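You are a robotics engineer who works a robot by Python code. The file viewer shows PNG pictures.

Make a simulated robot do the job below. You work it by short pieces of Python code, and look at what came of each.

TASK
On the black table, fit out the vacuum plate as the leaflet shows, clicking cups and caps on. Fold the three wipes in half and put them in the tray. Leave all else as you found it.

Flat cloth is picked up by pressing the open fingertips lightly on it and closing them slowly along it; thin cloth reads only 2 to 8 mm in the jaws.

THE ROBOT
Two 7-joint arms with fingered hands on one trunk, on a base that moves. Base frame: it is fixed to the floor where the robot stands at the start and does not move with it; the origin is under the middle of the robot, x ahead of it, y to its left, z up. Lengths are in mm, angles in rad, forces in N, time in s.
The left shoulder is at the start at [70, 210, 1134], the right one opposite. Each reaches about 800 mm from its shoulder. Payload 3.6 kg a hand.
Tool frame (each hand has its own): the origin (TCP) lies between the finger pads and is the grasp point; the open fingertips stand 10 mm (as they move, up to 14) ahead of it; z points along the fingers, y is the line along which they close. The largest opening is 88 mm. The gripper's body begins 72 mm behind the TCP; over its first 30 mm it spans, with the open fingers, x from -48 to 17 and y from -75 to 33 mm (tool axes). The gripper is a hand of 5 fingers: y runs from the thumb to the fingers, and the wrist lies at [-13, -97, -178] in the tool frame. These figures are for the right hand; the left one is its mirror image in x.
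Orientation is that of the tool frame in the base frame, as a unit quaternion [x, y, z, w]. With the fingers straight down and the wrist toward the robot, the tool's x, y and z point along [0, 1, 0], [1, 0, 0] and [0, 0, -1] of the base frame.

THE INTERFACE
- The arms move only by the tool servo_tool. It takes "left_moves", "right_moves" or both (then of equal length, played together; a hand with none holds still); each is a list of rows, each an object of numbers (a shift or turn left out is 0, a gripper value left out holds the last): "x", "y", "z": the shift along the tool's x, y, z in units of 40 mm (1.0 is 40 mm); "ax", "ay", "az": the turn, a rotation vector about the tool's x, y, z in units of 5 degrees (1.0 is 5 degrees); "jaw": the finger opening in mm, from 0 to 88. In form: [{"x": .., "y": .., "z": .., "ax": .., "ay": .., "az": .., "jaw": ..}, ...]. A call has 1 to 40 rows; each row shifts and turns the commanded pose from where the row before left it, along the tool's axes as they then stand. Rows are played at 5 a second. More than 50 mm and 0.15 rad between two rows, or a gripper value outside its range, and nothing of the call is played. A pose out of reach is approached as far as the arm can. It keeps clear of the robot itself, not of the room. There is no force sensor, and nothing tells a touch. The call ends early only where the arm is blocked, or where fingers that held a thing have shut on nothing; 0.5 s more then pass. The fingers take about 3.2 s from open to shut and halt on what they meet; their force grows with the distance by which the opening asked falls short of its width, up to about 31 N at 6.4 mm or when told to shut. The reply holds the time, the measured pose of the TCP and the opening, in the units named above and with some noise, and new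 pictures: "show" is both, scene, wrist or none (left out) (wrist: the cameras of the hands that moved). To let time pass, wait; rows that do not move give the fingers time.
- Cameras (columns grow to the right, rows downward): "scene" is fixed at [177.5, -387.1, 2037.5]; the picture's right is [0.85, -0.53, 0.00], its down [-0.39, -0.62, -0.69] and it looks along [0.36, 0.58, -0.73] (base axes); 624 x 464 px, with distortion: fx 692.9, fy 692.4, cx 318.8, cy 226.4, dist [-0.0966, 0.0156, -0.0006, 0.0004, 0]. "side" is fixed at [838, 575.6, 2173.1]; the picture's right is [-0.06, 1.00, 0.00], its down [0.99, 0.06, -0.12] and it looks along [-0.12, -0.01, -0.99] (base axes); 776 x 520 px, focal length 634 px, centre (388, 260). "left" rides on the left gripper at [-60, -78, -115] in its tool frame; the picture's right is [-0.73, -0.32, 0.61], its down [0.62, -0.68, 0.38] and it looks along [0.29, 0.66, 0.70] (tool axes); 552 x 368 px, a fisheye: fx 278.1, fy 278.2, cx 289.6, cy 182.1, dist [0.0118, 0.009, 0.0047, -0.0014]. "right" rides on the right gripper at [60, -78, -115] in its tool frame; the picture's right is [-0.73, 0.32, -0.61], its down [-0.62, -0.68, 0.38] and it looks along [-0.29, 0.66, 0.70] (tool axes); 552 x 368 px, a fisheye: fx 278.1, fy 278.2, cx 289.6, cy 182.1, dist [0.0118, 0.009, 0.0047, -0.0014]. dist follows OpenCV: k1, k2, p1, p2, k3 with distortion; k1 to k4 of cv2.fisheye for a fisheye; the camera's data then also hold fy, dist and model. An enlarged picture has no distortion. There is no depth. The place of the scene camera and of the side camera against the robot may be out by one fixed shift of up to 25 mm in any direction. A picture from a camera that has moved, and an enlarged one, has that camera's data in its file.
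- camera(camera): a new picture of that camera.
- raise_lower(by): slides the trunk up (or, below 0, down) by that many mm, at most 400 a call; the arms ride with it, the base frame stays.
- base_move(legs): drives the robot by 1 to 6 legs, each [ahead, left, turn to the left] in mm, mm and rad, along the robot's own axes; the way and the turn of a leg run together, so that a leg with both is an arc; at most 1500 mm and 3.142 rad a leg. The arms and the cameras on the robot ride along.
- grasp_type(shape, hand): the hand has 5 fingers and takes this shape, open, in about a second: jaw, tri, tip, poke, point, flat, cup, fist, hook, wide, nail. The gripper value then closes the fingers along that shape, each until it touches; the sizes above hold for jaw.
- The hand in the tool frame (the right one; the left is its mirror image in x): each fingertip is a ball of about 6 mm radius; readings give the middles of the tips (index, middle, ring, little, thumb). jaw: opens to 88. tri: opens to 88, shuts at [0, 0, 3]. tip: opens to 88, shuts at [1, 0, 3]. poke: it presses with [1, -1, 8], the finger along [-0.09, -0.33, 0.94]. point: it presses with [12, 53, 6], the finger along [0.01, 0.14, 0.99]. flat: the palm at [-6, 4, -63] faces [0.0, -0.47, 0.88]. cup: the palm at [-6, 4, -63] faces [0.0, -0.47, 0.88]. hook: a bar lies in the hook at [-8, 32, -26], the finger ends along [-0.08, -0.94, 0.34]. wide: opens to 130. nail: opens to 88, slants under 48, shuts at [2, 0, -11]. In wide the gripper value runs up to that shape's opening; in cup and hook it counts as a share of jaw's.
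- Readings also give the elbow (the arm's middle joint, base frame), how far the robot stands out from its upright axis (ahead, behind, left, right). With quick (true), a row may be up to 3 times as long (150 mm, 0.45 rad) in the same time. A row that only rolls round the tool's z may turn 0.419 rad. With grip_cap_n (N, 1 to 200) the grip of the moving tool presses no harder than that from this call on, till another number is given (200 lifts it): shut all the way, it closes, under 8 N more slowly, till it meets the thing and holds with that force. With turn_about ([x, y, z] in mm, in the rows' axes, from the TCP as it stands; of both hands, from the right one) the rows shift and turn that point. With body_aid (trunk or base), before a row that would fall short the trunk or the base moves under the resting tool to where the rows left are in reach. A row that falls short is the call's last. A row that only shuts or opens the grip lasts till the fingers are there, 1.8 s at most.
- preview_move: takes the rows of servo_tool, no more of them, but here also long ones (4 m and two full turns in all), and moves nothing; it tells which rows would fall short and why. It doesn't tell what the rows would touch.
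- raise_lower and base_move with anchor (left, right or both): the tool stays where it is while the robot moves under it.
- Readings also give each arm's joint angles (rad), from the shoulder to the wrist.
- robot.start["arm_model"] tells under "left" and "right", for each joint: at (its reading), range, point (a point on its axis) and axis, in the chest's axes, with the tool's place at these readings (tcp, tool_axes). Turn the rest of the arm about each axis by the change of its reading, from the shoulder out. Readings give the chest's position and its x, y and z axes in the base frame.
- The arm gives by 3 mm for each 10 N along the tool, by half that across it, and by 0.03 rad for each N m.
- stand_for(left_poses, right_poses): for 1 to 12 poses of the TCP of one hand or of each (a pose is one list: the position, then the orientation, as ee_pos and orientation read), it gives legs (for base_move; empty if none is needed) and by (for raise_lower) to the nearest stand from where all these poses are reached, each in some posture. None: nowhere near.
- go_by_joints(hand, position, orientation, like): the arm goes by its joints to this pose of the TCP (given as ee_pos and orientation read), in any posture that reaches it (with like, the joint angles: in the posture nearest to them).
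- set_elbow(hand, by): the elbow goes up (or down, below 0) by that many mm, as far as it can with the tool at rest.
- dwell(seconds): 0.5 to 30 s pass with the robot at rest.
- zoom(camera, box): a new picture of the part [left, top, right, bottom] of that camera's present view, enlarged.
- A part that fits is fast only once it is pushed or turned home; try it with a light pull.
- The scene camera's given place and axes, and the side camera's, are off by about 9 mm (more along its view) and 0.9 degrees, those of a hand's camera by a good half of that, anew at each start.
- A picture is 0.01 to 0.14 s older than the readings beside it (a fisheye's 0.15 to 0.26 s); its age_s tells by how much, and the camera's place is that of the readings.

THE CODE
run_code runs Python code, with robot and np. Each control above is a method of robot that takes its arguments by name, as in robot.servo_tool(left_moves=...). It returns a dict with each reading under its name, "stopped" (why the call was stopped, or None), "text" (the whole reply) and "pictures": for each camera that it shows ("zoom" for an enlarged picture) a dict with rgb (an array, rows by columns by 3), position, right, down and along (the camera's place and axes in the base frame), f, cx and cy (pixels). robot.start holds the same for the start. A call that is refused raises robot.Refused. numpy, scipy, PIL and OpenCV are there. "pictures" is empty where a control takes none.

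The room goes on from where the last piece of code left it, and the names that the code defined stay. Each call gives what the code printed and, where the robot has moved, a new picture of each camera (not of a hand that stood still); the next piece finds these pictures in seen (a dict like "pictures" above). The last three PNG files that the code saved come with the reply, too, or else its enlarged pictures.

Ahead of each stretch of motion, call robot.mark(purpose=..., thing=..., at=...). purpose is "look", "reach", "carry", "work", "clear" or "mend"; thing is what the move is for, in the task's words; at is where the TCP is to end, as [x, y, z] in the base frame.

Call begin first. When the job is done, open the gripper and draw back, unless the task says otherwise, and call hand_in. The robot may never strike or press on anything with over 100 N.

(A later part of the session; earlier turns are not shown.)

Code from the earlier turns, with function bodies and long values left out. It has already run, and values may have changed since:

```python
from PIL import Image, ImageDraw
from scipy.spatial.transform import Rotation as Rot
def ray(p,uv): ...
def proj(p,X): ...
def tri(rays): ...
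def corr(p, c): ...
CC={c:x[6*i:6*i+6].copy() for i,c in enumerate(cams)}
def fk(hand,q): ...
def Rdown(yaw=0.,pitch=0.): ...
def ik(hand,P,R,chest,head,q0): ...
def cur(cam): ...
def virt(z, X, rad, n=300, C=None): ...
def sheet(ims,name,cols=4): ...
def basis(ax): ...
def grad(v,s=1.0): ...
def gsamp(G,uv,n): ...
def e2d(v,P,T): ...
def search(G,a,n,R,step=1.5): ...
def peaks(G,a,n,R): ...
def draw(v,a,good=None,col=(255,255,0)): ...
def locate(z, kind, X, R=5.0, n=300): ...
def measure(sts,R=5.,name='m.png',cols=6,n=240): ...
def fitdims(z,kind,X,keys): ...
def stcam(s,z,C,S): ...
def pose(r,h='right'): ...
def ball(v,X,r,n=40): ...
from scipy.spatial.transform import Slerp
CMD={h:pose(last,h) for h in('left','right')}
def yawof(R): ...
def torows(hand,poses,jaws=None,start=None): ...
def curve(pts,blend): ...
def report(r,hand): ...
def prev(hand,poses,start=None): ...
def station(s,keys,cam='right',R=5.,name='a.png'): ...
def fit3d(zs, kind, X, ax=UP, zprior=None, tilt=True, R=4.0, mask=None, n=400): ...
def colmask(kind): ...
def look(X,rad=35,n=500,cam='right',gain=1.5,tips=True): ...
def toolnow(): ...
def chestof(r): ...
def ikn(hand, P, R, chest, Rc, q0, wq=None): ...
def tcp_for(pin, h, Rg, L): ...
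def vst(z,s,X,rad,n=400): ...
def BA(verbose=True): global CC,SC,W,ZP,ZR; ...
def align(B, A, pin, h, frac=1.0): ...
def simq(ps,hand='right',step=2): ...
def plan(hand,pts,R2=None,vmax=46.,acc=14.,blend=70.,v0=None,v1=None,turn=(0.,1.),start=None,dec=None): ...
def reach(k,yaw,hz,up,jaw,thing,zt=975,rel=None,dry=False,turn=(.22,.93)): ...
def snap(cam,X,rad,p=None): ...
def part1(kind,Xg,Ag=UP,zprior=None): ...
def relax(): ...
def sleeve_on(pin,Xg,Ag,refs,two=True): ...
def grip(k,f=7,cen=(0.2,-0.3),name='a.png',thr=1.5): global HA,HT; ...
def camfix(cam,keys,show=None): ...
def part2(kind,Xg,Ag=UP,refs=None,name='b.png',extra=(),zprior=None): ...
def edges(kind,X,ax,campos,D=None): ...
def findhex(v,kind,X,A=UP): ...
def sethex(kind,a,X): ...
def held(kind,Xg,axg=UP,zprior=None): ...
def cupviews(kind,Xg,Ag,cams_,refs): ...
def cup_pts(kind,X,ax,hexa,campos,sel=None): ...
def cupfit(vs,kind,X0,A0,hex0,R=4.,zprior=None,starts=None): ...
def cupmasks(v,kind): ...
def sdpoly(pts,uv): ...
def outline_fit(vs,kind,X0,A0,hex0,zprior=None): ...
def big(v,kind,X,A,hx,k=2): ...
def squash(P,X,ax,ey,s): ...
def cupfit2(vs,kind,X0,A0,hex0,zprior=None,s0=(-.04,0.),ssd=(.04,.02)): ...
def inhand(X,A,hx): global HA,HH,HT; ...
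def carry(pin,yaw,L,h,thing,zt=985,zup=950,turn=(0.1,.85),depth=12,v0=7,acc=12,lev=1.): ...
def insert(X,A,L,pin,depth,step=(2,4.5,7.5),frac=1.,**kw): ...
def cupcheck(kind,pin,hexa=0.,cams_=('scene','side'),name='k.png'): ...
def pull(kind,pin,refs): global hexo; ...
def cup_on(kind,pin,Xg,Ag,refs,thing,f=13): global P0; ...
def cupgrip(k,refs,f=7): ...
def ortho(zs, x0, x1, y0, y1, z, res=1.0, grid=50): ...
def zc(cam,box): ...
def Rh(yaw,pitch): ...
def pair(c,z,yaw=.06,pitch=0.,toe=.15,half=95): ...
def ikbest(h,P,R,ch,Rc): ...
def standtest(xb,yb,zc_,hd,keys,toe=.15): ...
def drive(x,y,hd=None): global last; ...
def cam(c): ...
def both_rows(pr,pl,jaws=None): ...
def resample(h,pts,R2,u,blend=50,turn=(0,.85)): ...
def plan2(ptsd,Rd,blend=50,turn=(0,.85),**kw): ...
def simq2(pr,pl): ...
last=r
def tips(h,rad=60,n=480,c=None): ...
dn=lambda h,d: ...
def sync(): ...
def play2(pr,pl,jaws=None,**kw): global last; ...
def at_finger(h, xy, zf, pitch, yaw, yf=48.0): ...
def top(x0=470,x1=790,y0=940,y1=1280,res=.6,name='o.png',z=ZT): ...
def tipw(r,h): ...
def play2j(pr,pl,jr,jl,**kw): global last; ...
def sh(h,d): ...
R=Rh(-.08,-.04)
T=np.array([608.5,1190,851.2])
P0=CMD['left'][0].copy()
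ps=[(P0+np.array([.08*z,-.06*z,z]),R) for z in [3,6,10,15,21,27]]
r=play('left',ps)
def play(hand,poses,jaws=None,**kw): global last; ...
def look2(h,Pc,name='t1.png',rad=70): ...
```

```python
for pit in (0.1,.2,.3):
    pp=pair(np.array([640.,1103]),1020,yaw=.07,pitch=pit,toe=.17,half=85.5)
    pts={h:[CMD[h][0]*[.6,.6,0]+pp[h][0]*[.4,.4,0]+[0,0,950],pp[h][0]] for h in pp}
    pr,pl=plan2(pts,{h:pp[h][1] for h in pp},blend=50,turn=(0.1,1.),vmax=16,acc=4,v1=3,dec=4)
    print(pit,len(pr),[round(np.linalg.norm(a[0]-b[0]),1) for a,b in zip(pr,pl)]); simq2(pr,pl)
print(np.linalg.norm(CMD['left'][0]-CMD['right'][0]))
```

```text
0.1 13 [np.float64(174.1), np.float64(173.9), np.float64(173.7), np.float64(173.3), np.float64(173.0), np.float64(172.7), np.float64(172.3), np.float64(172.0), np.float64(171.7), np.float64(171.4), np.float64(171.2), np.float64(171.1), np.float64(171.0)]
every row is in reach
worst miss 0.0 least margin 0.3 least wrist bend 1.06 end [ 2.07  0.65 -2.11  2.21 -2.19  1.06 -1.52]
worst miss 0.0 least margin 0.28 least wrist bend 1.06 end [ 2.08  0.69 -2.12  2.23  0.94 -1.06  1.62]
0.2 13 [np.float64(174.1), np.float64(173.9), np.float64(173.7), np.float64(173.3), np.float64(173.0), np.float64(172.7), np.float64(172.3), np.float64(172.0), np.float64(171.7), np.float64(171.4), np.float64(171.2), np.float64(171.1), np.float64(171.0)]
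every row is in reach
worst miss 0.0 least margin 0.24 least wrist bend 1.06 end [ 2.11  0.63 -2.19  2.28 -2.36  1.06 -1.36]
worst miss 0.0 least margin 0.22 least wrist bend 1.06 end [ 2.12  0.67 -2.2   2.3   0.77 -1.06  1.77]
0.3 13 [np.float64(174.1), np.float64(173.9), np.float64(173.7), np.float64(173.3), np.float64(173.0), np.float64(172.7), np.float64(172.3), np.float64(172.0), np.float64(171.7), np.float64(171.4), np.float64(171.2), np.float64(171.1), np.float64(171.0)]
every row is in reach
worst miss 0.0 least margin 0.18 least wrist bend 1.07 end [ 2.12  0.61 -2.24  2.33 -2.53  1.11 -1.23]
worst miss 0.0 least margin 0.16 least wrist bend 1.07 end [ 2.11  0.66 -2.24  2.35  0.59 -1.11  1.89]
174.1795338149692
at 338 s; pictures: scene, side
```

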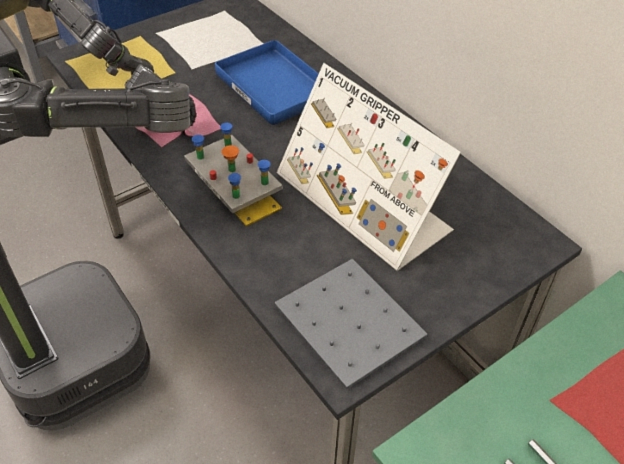

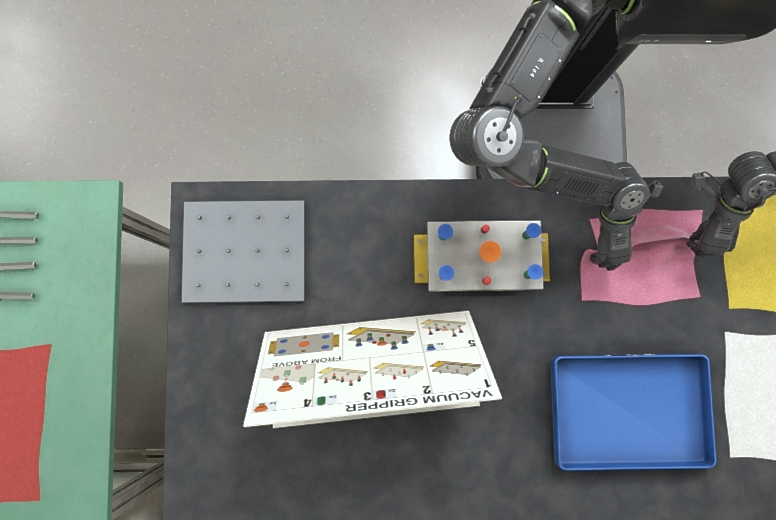

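```python
pp=pair(np.array([650.,1103]),1025,yaw=.07,pitch=.12,toe=.17,half=85.5)
robot.mark(purpose='carry',thing='pink wipe',at=pp['right'][0].round().tolist())
pts={h:[CMD[h][0]*[.6,.6,0]+pp[h][0]*[.4,.4,0]+[0,0,950],pp[h][0]] for h in pp}
pr,pl=plan2(pts,{h:pp[h][1] for h in pp},blend=50,turn=(0.1,1.),vmax=16,acc=4,v1=3,dec=4)
r=play2(pr,pl)
Pc=np.array([650,1103,960.]); ims=[]
for c_ in ('scene','side'): ims.append(virt(snap(c_,Pc,200),Pc,190,800)['rgb'])
sheet(ims,'t1.png')
```

```text
t=341.4 right at [ 656.1 1017.4 1025.2] off [ 0.12 -0.31  0.2 ] turn off deg [0.14 0.04 0.09] grip 3.3 stopped None
t=341.4 left at [ 644.6 1188.5 1024.5] off [ 0.58  0.21 -0.5 ] turn off deg [-0.14  0.39  0.28] grip 0.0 stopped None
at 342 s; pictures: scene, right, left, side, t1.png
```

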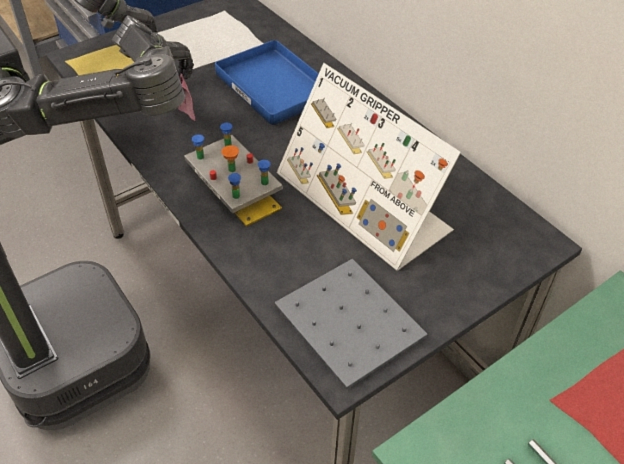

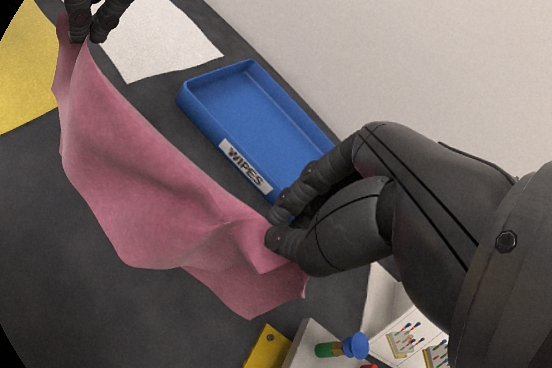

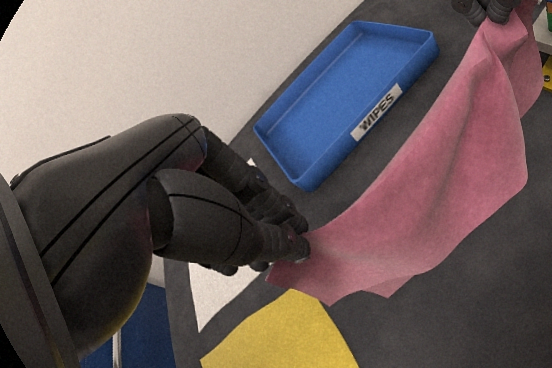

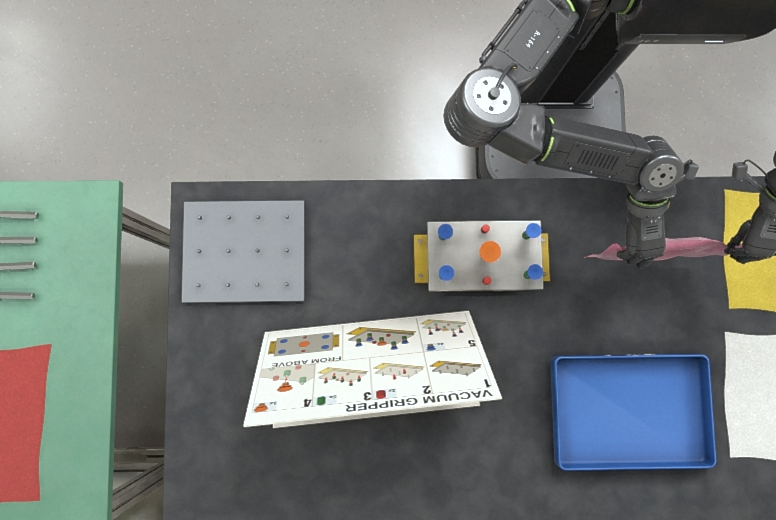

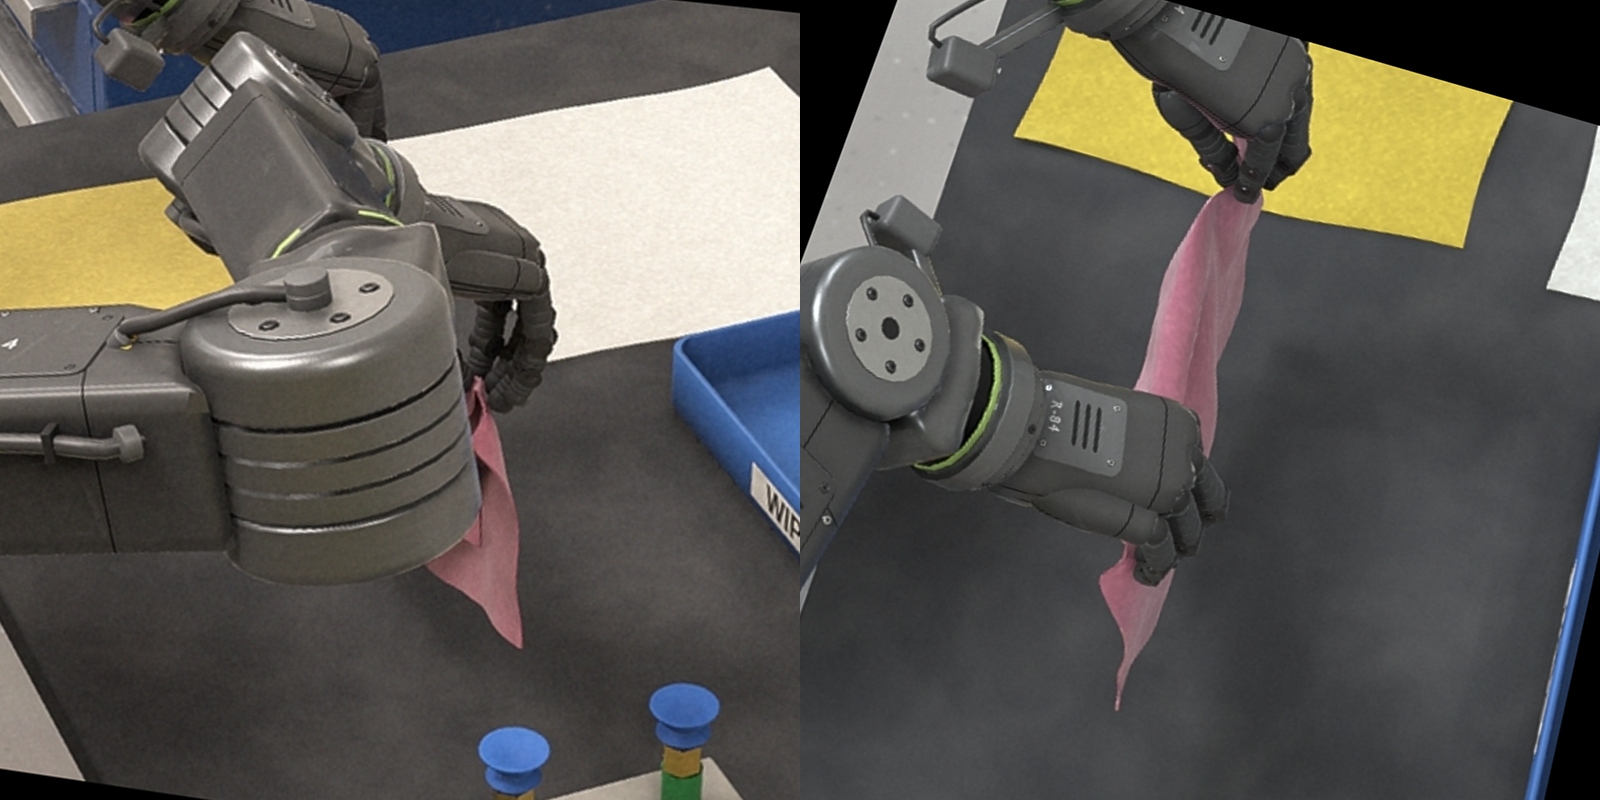

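```python
import cv2
def vplane(z,A,B,z0,z1,res=.5,ext=70,dx=0):
    A=np.array(A[:2],float);B=np.array(B[:2],float); L=np.linalg.norm(B-A); u=(B-A)/L; n=np.array([u[1],-u[0]])
    ss=np.arange(L+ext,-ext,-res); zz=np.arange(z1,z0,-res); S,Z=np.meshgrid(ss,zz)
    X=np.c_[(A+n*dx)[None]+S.reshape(-1,1)*u[None],Z.reshape(-1)]
    pc=corr(z,CC[z['cam']]); uv=proj(pc,X).astype(np.float32).reshape(*S.shape,2)
    im=cv2.remap(z['rgb'],uv[...,0],uv[...,1],cv2.INTER_LINEAR).copy()
    for h in range(int(z0//20+1)*20,int(z1),20):
        r_=int((z1-h)/res); cv2.putText(im,str(h),(0,r_+4),0,.4,(0,255,0),1)
        for c_ in range(40,im.shape[1],40): cv2.circle(im,(c_,r_),1,(0,255,0),-1)
    return im
A,B=pose(last,'right')[0],pose(last,'left')[0]
sheet([vplane(cam(c_),A,B,840,1050) for c_ in('left','right','scene')],'t1.png')
```

```text
at 342 s; pictures: t1.png
```

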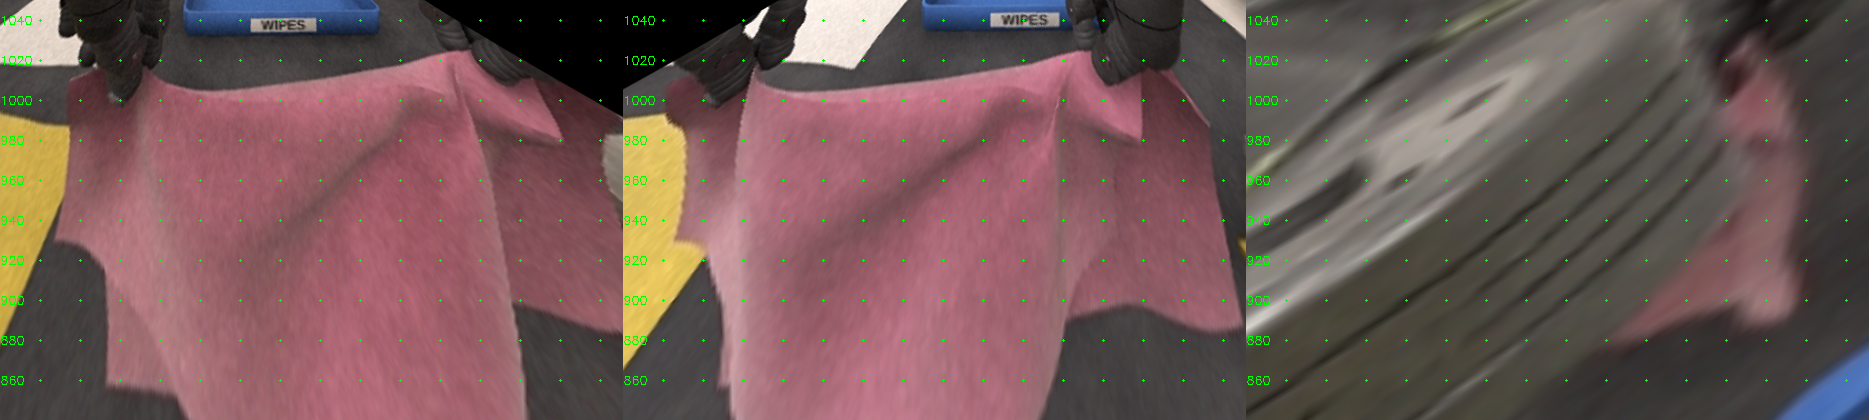

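```python
cl,cr=cam('left'),cam('right')
def big(c,box,k=3):
    im=cv2.resize(c['rgb'][box[1]:box[3],box[0]:box[2]],None,fx=k,fy=k,interpolation=cv2.INTER_CUBIC)
    im=np.clip(im.astype(float)*1.35,0,255).astype(np.uint8)
    for u in range((box[0]//20+1)*20,box[2],20): cv2.putText(im,str(u),(int((u-box[0]+.5)*k)-10,12),0,.35,(0,255,0),1)
    for v in range((box[1]//20+1)*20,box[3],20):
        cv2.putText(im,str(v),(0,int((v-box[1]+.5)*k)+4),0,.35,(0,255,0),1)
        for u in range((box[0]//20+1)*20,box[2],20): cv2.circle(im,(int((u-box[0]+.5)*k),int((v-box[1]+.5)*k)),1,(0,255,0),-1)
    return im
sheet([big(cl,[240,0,552,330]),big(cr,[30,0,342,330])],'t1.png')
```

```text
at 342 s; pictures: t1.png
```

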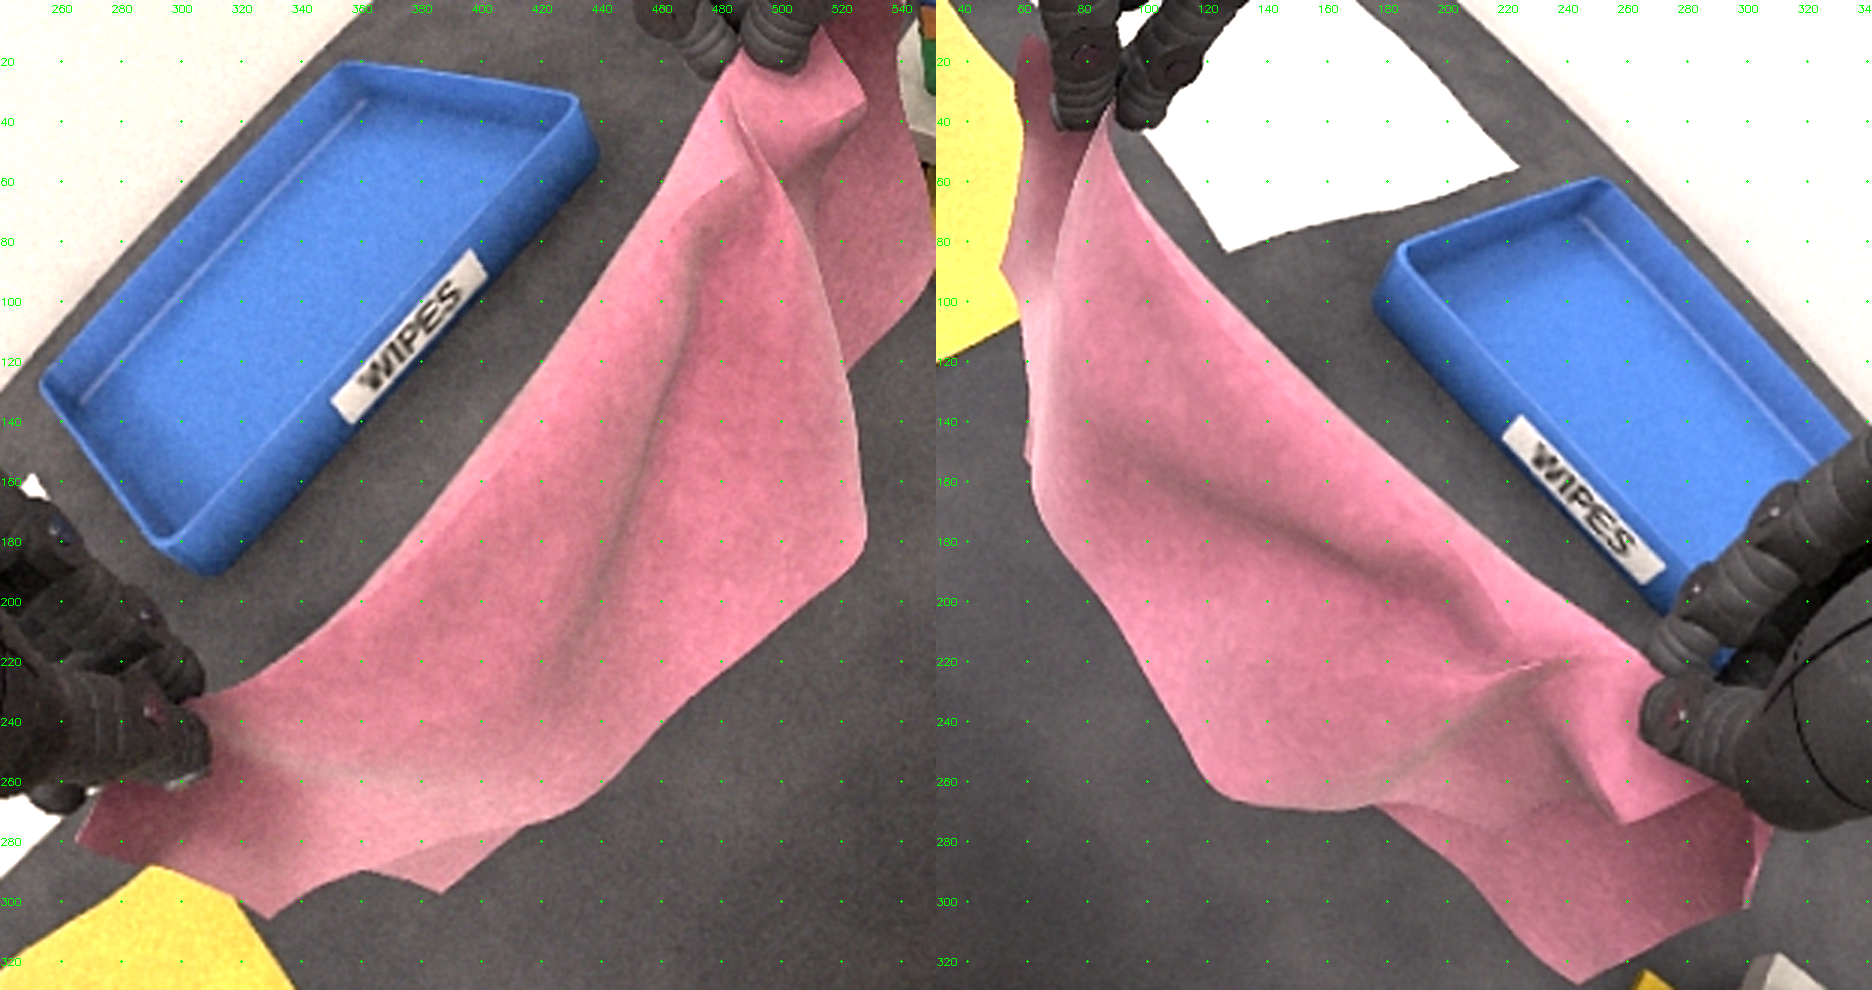

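```python
pl_,pr_=corr(cl,CC['left']),corr(cr,CC['right'])
for nm,a,b in [('near-left',(329,305.5),(51,88.5)),('far-left',(387,297),(59,151)),('fold-left',(265,279),(61,11)),('bulge',(528,182),(122,262)),('near-right flap',(528,33),(258,274))]:
    X,er=tri([ray(pl_,a),ray(pr_,b)]); print(nm,X.round(),np.round(er,1))
sd=corr(cam('side'),CC['side']); sc=corr(cam('scene'),CC['scene'])
X,er=tri([ray(pr_,(243.5,327.5)),ray(sd,(584.5,257)),ray(sc,(194.5,120))]); print('far-right',X.round(),np.round(er,1))
print(A,B)
```

```text
near-left [ 640. 1229.  935.] [0.1 0.1]
far-left [ 637. 1201.  876.] [0.1 0.1]
fold-left [ 632. 1213. 1024.] [0.1 0.1]
bulge [ 603. 1068.  951.] [0. 0.]
near-right flap [ 638. 1010. 1008.] [0.2 0.2]
far-right [656. 960. 913.] [5.5 2.9 3.5]
[ 656.1 1017.4 1025.2] [ 644.6 1188.5 1024.5]
at 342 s; pictures: none, as the robot has not moved
```

```python
TC=np.array([954.,1078.]); TY=.077; eu=np.array([np.cos(TY),np.sin(TY),0]); ev=np.array([-np.sin(TY),np.cos(TY),0])
def tr(u,v,z): return np.r_[TC,0]+u*eu+v*ev+[0,0,z]
def chain(xb,yb,zc_,hd,seq):
    Rc=Rot.from_euler('z',hd).as_matrix(); ch=np.array([xb+1,yb,zc_])
    for h in('right','left'):
        q=np.array(last[h+'_joint angles'])
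        for nm,pp_ in seq:
            for _ in range(3): q,e_,m=ikn(h,*pp_[h],ch,Rc,q)
            print(h,nm.ljust(8),f'e{e_:.0f} m{m:.2f}',q,'elbow',(Rc@fk(h,q)[2][3]+ch).round())
def tp(u,z,pit,toe=.17,v=8,half=87): return pair(tr(u,v,0),z,yaw=TY,pitch=pit,toe=toe,half=half)
seq=[('hang',tp(-85,1060,.2)),('touch',tp(-85,1004,.2)),('mid',tp(-20,945,.2)),('end',tp(48,870,.15)),('press',tp(20,852,0.)),('drag',tp(-40,852,0.))]
for st in [(290,1180),(290,1120)]: print(st); chain(*st,1183,.06,seq)
z1=snap('side',tr(0,0,860),190); z2=snap('scene',tr(0,0,860),190)
sheet([ortho([z1],830,1090,900,1260,880,.5),ortho([z2],830,1090,900,1260,880,.5)],'t1.png')
```

```text
(290, 1180)
right hang     e0 m0.52 [ 1.91  1.05 -1.88  1.95 -2.08  0.89 -2.19] elbow [ 556.  732. 1233.]
right touch    e0 m0.56 [ 1.78  1.04 -1.91  1.95 -2.25  0.82 -2.09] elbow [ 562.  733. 1211.]
right mid      e0 m0.58 [ 1.64  0.86 -1.93  1.62 -2.28  0.64 -2.11] elbow [ 605.  772. 1188.]
right end      e0 m0.55 [ 1.46  0.58 -1.92  1.08 -1.97  0.45 -2.45] elbow [ 648.  845. 1143.]
right press    e0 m0.43 [ 1.46  0.58 -1.92  1.1  -1.82  0.57 -2.57] elbow [ 648.  844. 1143.]
right drag     e0 m0.66 [ 1.46  0.77 -1.91  1.46 -2.14  0.65 -2.27] elbow [ 619.  794. 1148.]
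left hang     e0 m0.35 [ 1.99  0.22 -1.97  1.7   1.05 -1.06  1.58] elbow [ 626. 1450. 1299.]
left touch    e0 m0.37 [ 1.89  0.2  -2.03  1.7   0.91 -1.04  1.68] elbow [ 637. 1445. 1268.]
left mid      e0 m0.48 [ 1.73  0.11 -2.08  1.37  0.87 -0.86  1.57] elbow [ 651. 1419. 1218.]
left end      e0 m0.34 [ 1.35 -0.07 -1.77  0.69  0.88 -0.72  1.02] elbow [ 644. 1362. 1112.]
left press    e0 m0.34 [ 1.31 -0.07 -1.65  0.7   0.95 -0.85  0.87] elbow [ 641. 1361. 1102.]
left drag     e0 m0.40 [ 1.31  0.12 -1.68  1.17  0.77 -1.01  1.18] elbow [ 641. 1418. 1101.]
(290, 1120)
right hang     e0 m0.45 [ 1.89  0.88 -1.87  1.95 -2.14  0.96 -2.02] elbow [ 591.  706. 1243.]
right touch    e0 m0.51 [ 1.77  0.88 -1.9   1.95 -2.31  0.91 -1.92] elbow [ 597.  707. 1218.]
right mid      e0 m0.52 [ 1.63  0.72 -1.92  1.61 -2.35  0.72 -1.97] elbow [ 630.  747. 1189.]
right end      e0 m0.64 [ 1.46  0.46 -1.93  1.06 -2.09  0.5  -2.28] elbow [ 661.  819. 1142.]
right press    e0 m0.59 [ 1.46  0.46 -1.93  1.08 -1.91  0.62 -2.42] elbow [ 661.  819. 1141.]
right drag     e0 m0.65 [ 1.47  0.63 -1.91  1.45 -2.2   0.71 -2.12] elbow [ 641.  769. 1146.]
left hang     e0 m0.35 [ 1.96  0.41 -1.95  1.82  0.99 -1.06  1.5 ] elbow [ 612. 1448. 1286.]
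left touch    e0 m0.37 [ 1.86  0.4  -2.    1.82  0.84 -1.04  1.6 ] elbow [ 624. 1444. 1256.]
left mid      e0 m0.53 [ 1.7   0.3  -2.04  1.48  0.8  -0.86  1.51] elbow [ 641. 1416. 1211.]
left end      e0 m0.49 [ 1.47  0.09 -2.02  0.88  1.01 -0.62  1.15] elbow [ 650. 1353. 1142.]
left press    e0 m0.50 [ 1.46  0.09 -1.99  0.89  1.18 -0.71  0.99] elbow [ 650. 1353. 1138.]
left drag     e0 m0.57 [ 1.51  0.24 -2.    1.3   0.93 -0.83  1.32] elbow [ 645. 1398. 1153.]
at 342 s; pictures: t1.png
```

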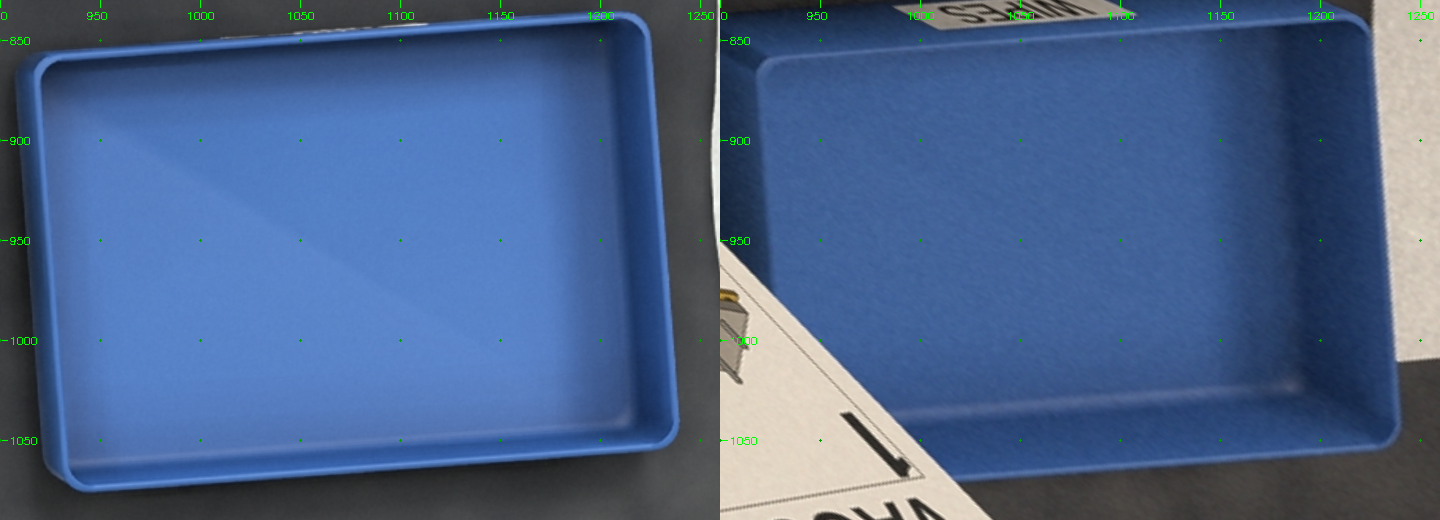

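```python
pp=tp(-85,1060,.2)
robot.mark(purpose='carry',thing='pink wipe',at=pp['right'][0].round().tolist())
r=drive(290,1175)
print(r['right_ee_pos'],r['left_ee_pos'],r['right_grip_width'],r['left_grip_width'])
pts={h:[CMD[h][0]*[.75,.6,0]+pp[h][0]*[.25,.4,0]+[0,0,1060],pp[h][0]] for h in pp}
pr,pl=plan2(pts,{h:pp[h][1] for h in pp},blend=60,turn=(0.,1.),vmax=22,acc=5,v1=3,dec=4)
print(len(pr),[float(round(np.linalg.norm(a[0]-b[0]),1)) for a,b in zip(pr,pl)]); simq2(pr,pl)
r=play2(pr,pl)
```

```text
leg [137.48  98.93   0.  ] -> [294.5, 1171.6, 0.058] None
[790.8, 1122.7, 1025.3] [779.6, 1294.0, 1024.8] 2.0 0.0
12 [171.8, 172.0, 172.2, 172.6, 172.9, 173.2, 173.4, 173.6, 173.8, 173.9, 174.0, 174.0]
every row is in reach
worst miss 0.0 least margin 0.32 least wrist bend 0.8 end [ 2.1   0.99 -2.13  1.97 -2.08  0.8  -2.09]
worst miss 0.0 least margin 0.33 least wrist bend 1.04 end [ 2.03  0.23 -2.01  1.73  1.06 -1.04  1.6 ]
t=348.7 right at [ 876.3  993.1 1060.2] off [0.97 0.4  0.2 ] turn off deg [-0.02  0.09 -0.2 ] grip 2.2 stopped None
t=348.7 left at [ 862.4 1166.9 1060. ] off [0.46 0.72 0.  ] turn off deg [-0.02 -0.   -0.13] grip 0.0 stopped None
at 349 s; pictures: scene, right, left, side
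```

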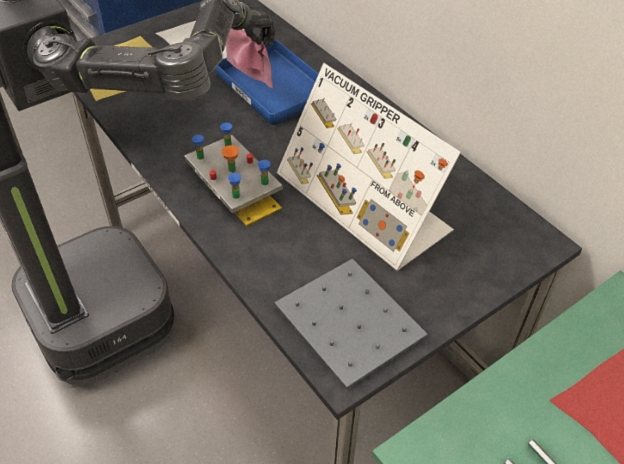

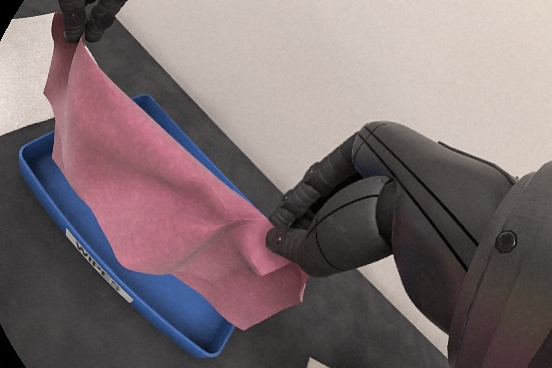

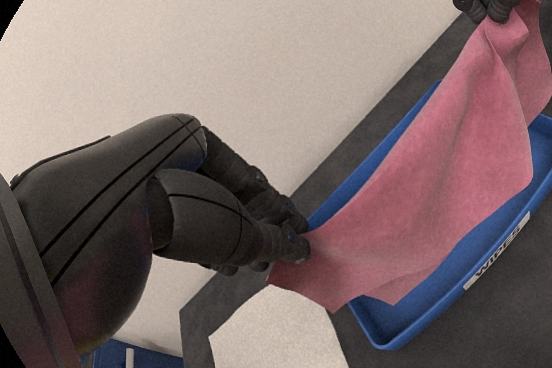

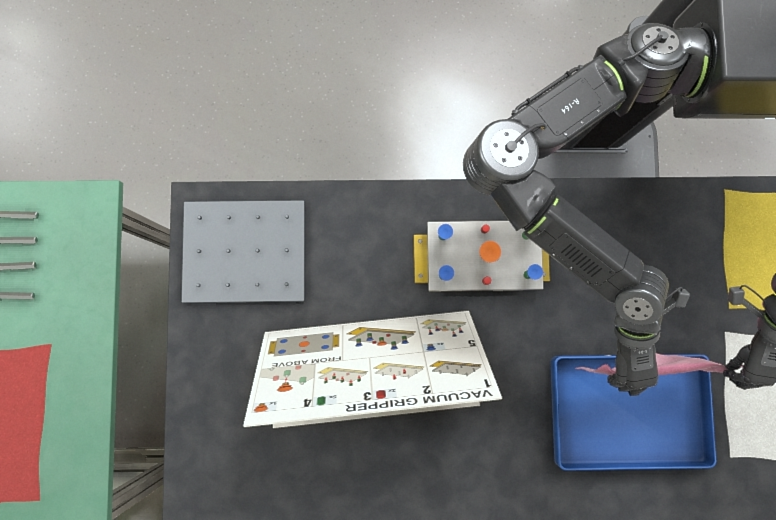

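```python
way=[tp(-79,1030,.2),tp(-72,1005,.2),tp(-40,978,.2),tp(-3,940,.2)]
robot.mark(purpose='carry',thing='pink wipe',at=tp(56,878,.15)['right'][0].round().tolist())
pr,pl=plan2({h:[w[h][0] for w in way] for h in pp},{h:way[-1][h][1] for h in pp},blend=20,vmax=13,acc=4,v1=4,dec=4)
r=play2(pr,pl)
def ttop(name='t0.png',z=848,res=.6): top(820,1100,900,1260,res,name,z)
ttop()
```

```text
t=351.9 right at [957.9 999.1 940.2] off [0.81 0.1  0.2 ] turn off deg [ 0.24 -0.13 -0.08] grip 2.2 stopped None
t=351.9 left at [ 944.5 1173.3  939.5] off [ 0.8   0.81 -0.5 ] turn off deg [ 0.05 -0.09 -0.13] grip 0.0 stopped None
at 352 s; pictures: scene, right, left, side, t0.png
```

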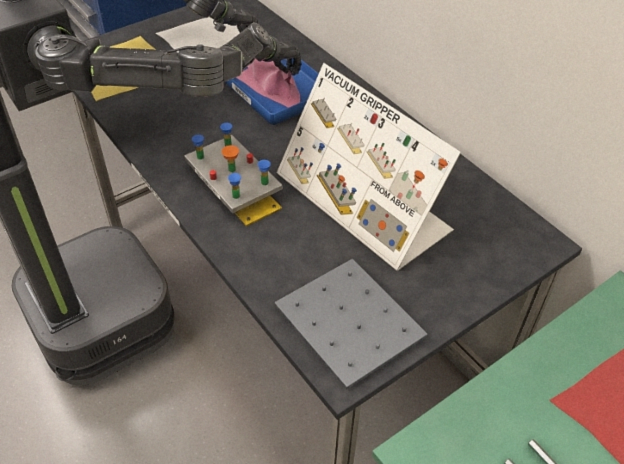

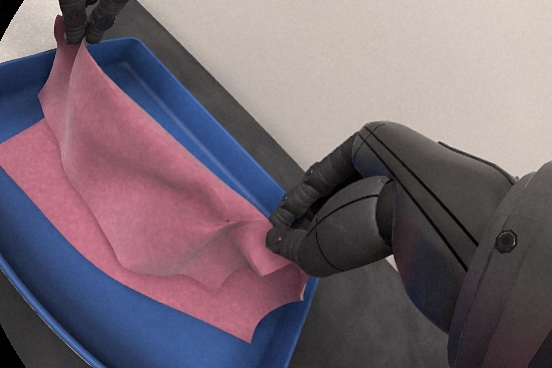

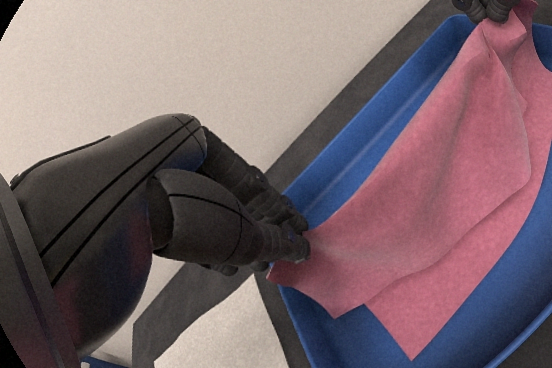

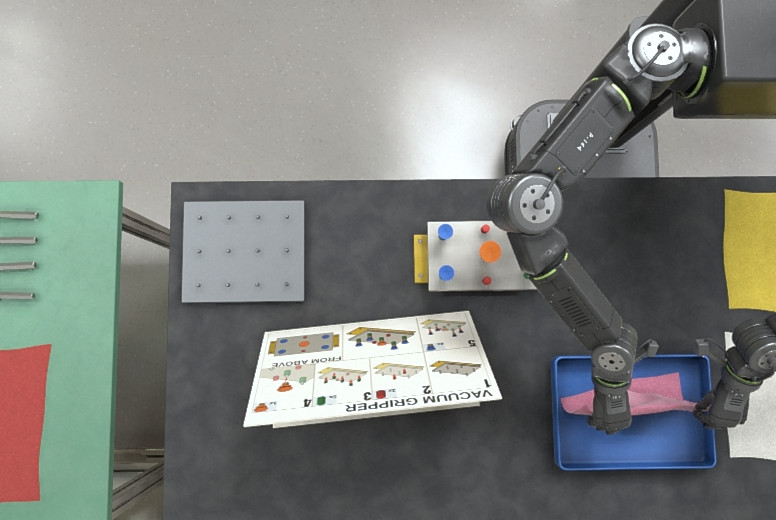

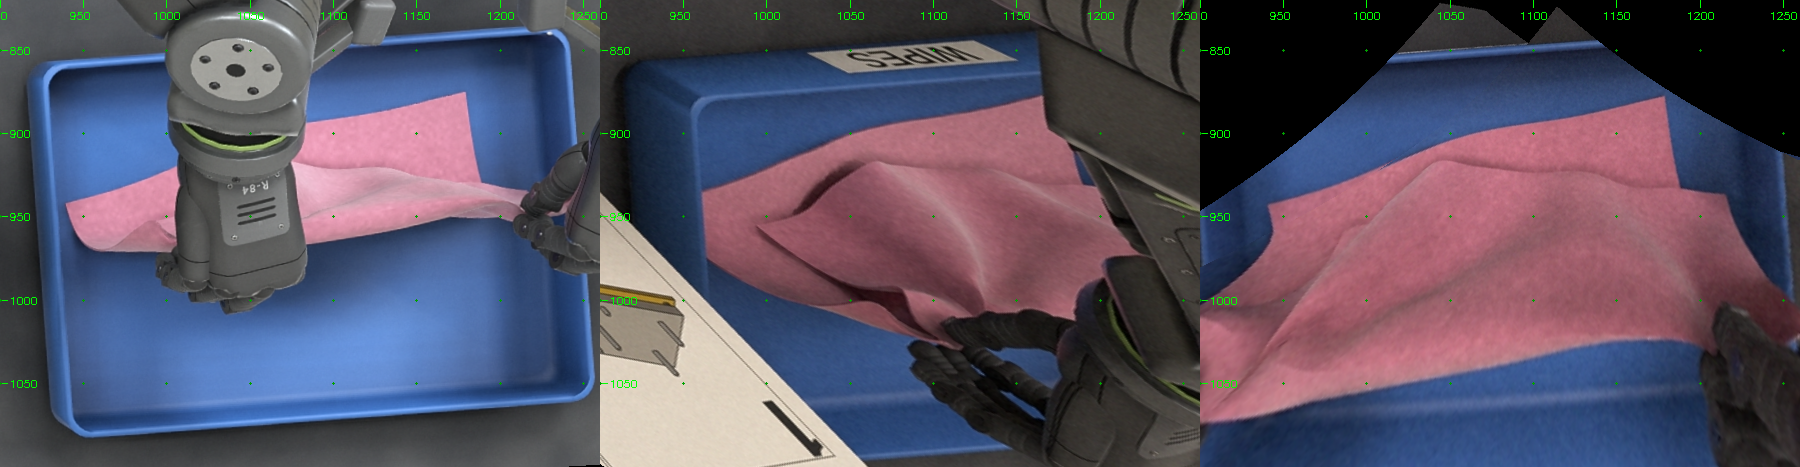

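```python
robot.mark(purpose='mend',thing='pink wipe',at=tr(-62,-63,965).round().tolist())
L0=CMD['left'][0]
w=[tr(-35,-70,980),tr(-62,-61,984),tr(-64,-64,966)]
print([float(np.linalg.norm(p-L0).round(1)) for p in w])
ps=plan('right',w,None,vmax=12,acc=4,v1=3,dec=4,blend=15)
print([float(np.linalg.norm(p-L0).round(1)) for p,_ in ps])
print(robot.preview_move(right_moves=torows('right',ps))['text'][:300])
r=play('right',ps)
ttop()
```

```text
[172.8, 172.5, 172.3]
[173.4, 172.3, 171.5, 171.5, 171.9, 172.1, 172.0, 172.1, 172.2, 172.3]
every row is in reach
right fingertips at the last pose, as now bent (base frame): [[903.0, 1016.0, 964.0], [907.0, 1002.0, 964.0], [902.0, 988.0, 966.0], [906.0, 975.0, 976.0], [893.0, 1010.0, 964.0]]
t=354.3 right at [ 896.2 1010.2  965.9] off [ 1.09  0.93 -0.1 ] turn off deg [ 0.19 -0.38 -0.1 ] grip 2.0 stopped None
at 355 s; pictures: scene, right, side, t0.png
```

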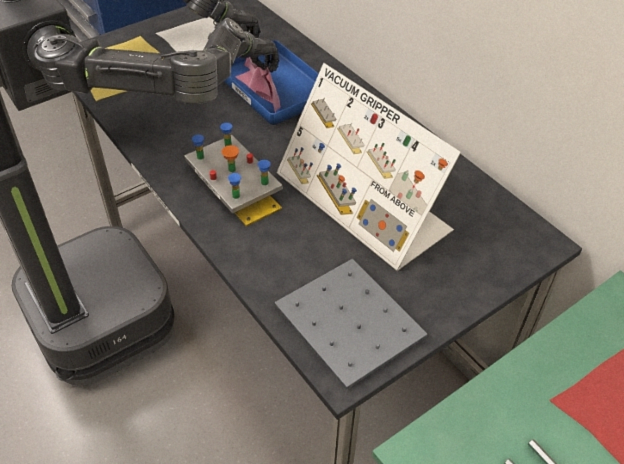

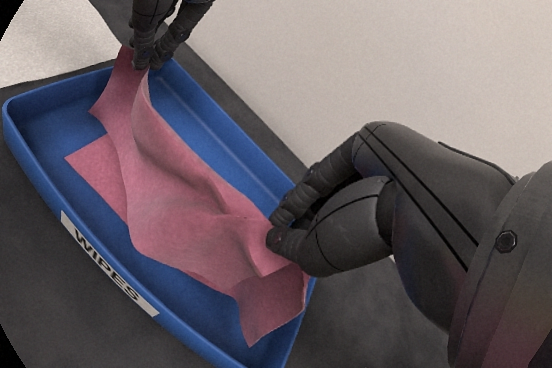

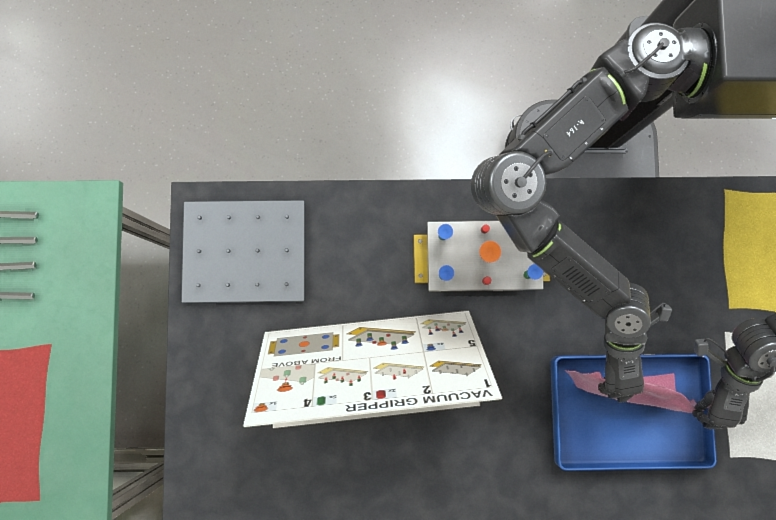

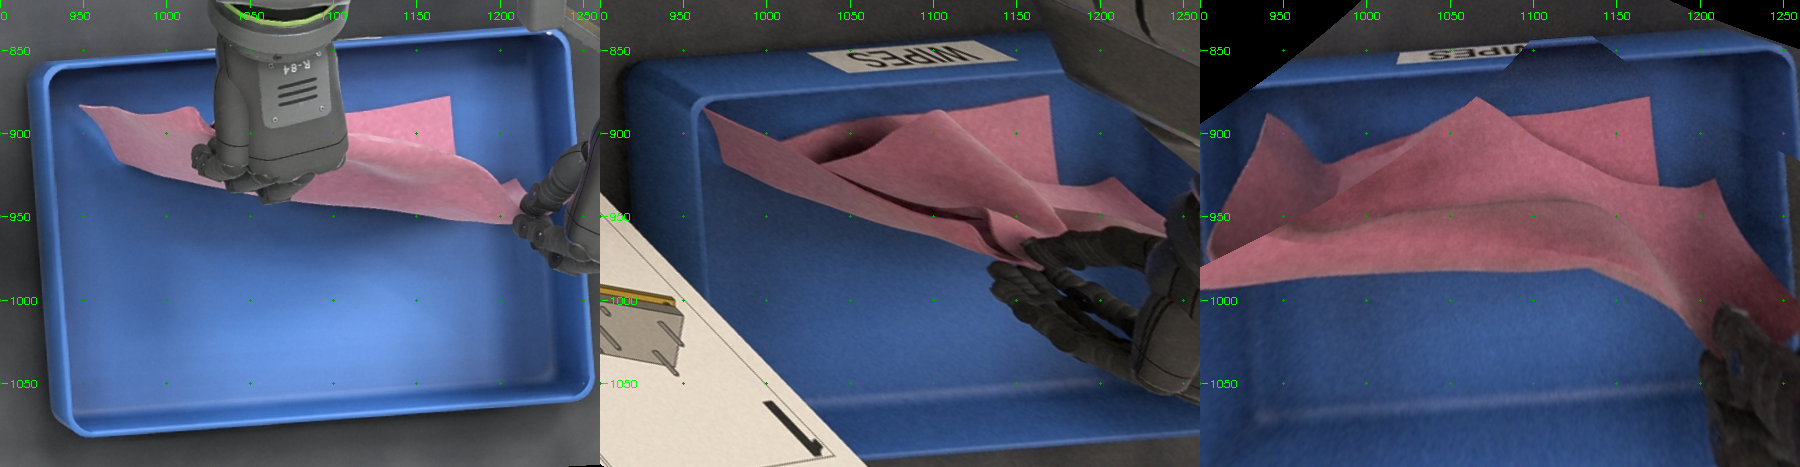

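```python
robot.mark(purpose='carry',thing='pink wipe',at=tr(44,-70,862).round().tolist())
def uvz(P): d=P-np.r_[TC,0]; return np.array([d@eu,d@ev,P[2]])
print(uvz(CMD['left'][0]),uvz(CMD['right'][0]))
Rr,Rl=CMD['right'][1],CMD['left'][1]; ee=tp(0,0,.15)
t=np.array([.02,.06,.13,.22,.32,.42,.52,.62,.72,.82,.9,.96,1])
sr=Slerp([0,1],Rot.from_matrix([Rr,ee['right'][1]])); sl_=Slerp([0,1],Rot.from_matrix([Rl,ee['left'][1]]))
pr=[];pl=[]
for a in t:
    b=np.interp(a,[0,.25,.5,1],[0,.03,.25,1])
    pr.append((tr(-64+110*a,-64-7*min(1,a*2),966-104*a),sr(a).as_matrix()))
    pl.append((tr(-3+65*b,95+6*b,940-66*b),sl_(a).as_matrix()))
print([float(round(np.linalg.norm(a[0]-b[0]),1)) for a,b in zip(pr,pl)]); simq2(pr,pl)
r=play2(pr,pl)
ttop()
```

```text
[ -3.  95. 940.] [-64. -64. 966.]
[171.6, 170.2, 168.4, 166.8, 167.1, 168.2, 169.4, 170.2, 170.9, 171.7, 172.4, 172.8, 173.2]
every row is in reach
worst miss 0.0 least margin 0.49 least wrist bend 0.43 end [ 1.48  0.56 -2.    1.12 -2.07  0.43 -2.29]
worst miss 0.0 least margin 0.34 least wrist bend 0.67 end [ 1.39 -0.06 -1.86  0.66  1.   -0.67  1.  ]
t=357.9 right at [1006.8 1011.4  862.3] off [1.47 0.65 0.3 ] turn off deg [ 0.17 -0.13  0.12] grip 2.0 stopped None
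t=357.9 left at [1009.1 1183.4  873. ] off [ 1.05 -0.07 -1.  ] turn off deg [-0.09 -0.01  0.04] grip 0.0 stopped None
at 358 s; pictures: scene, right, left, side, t0.png
```

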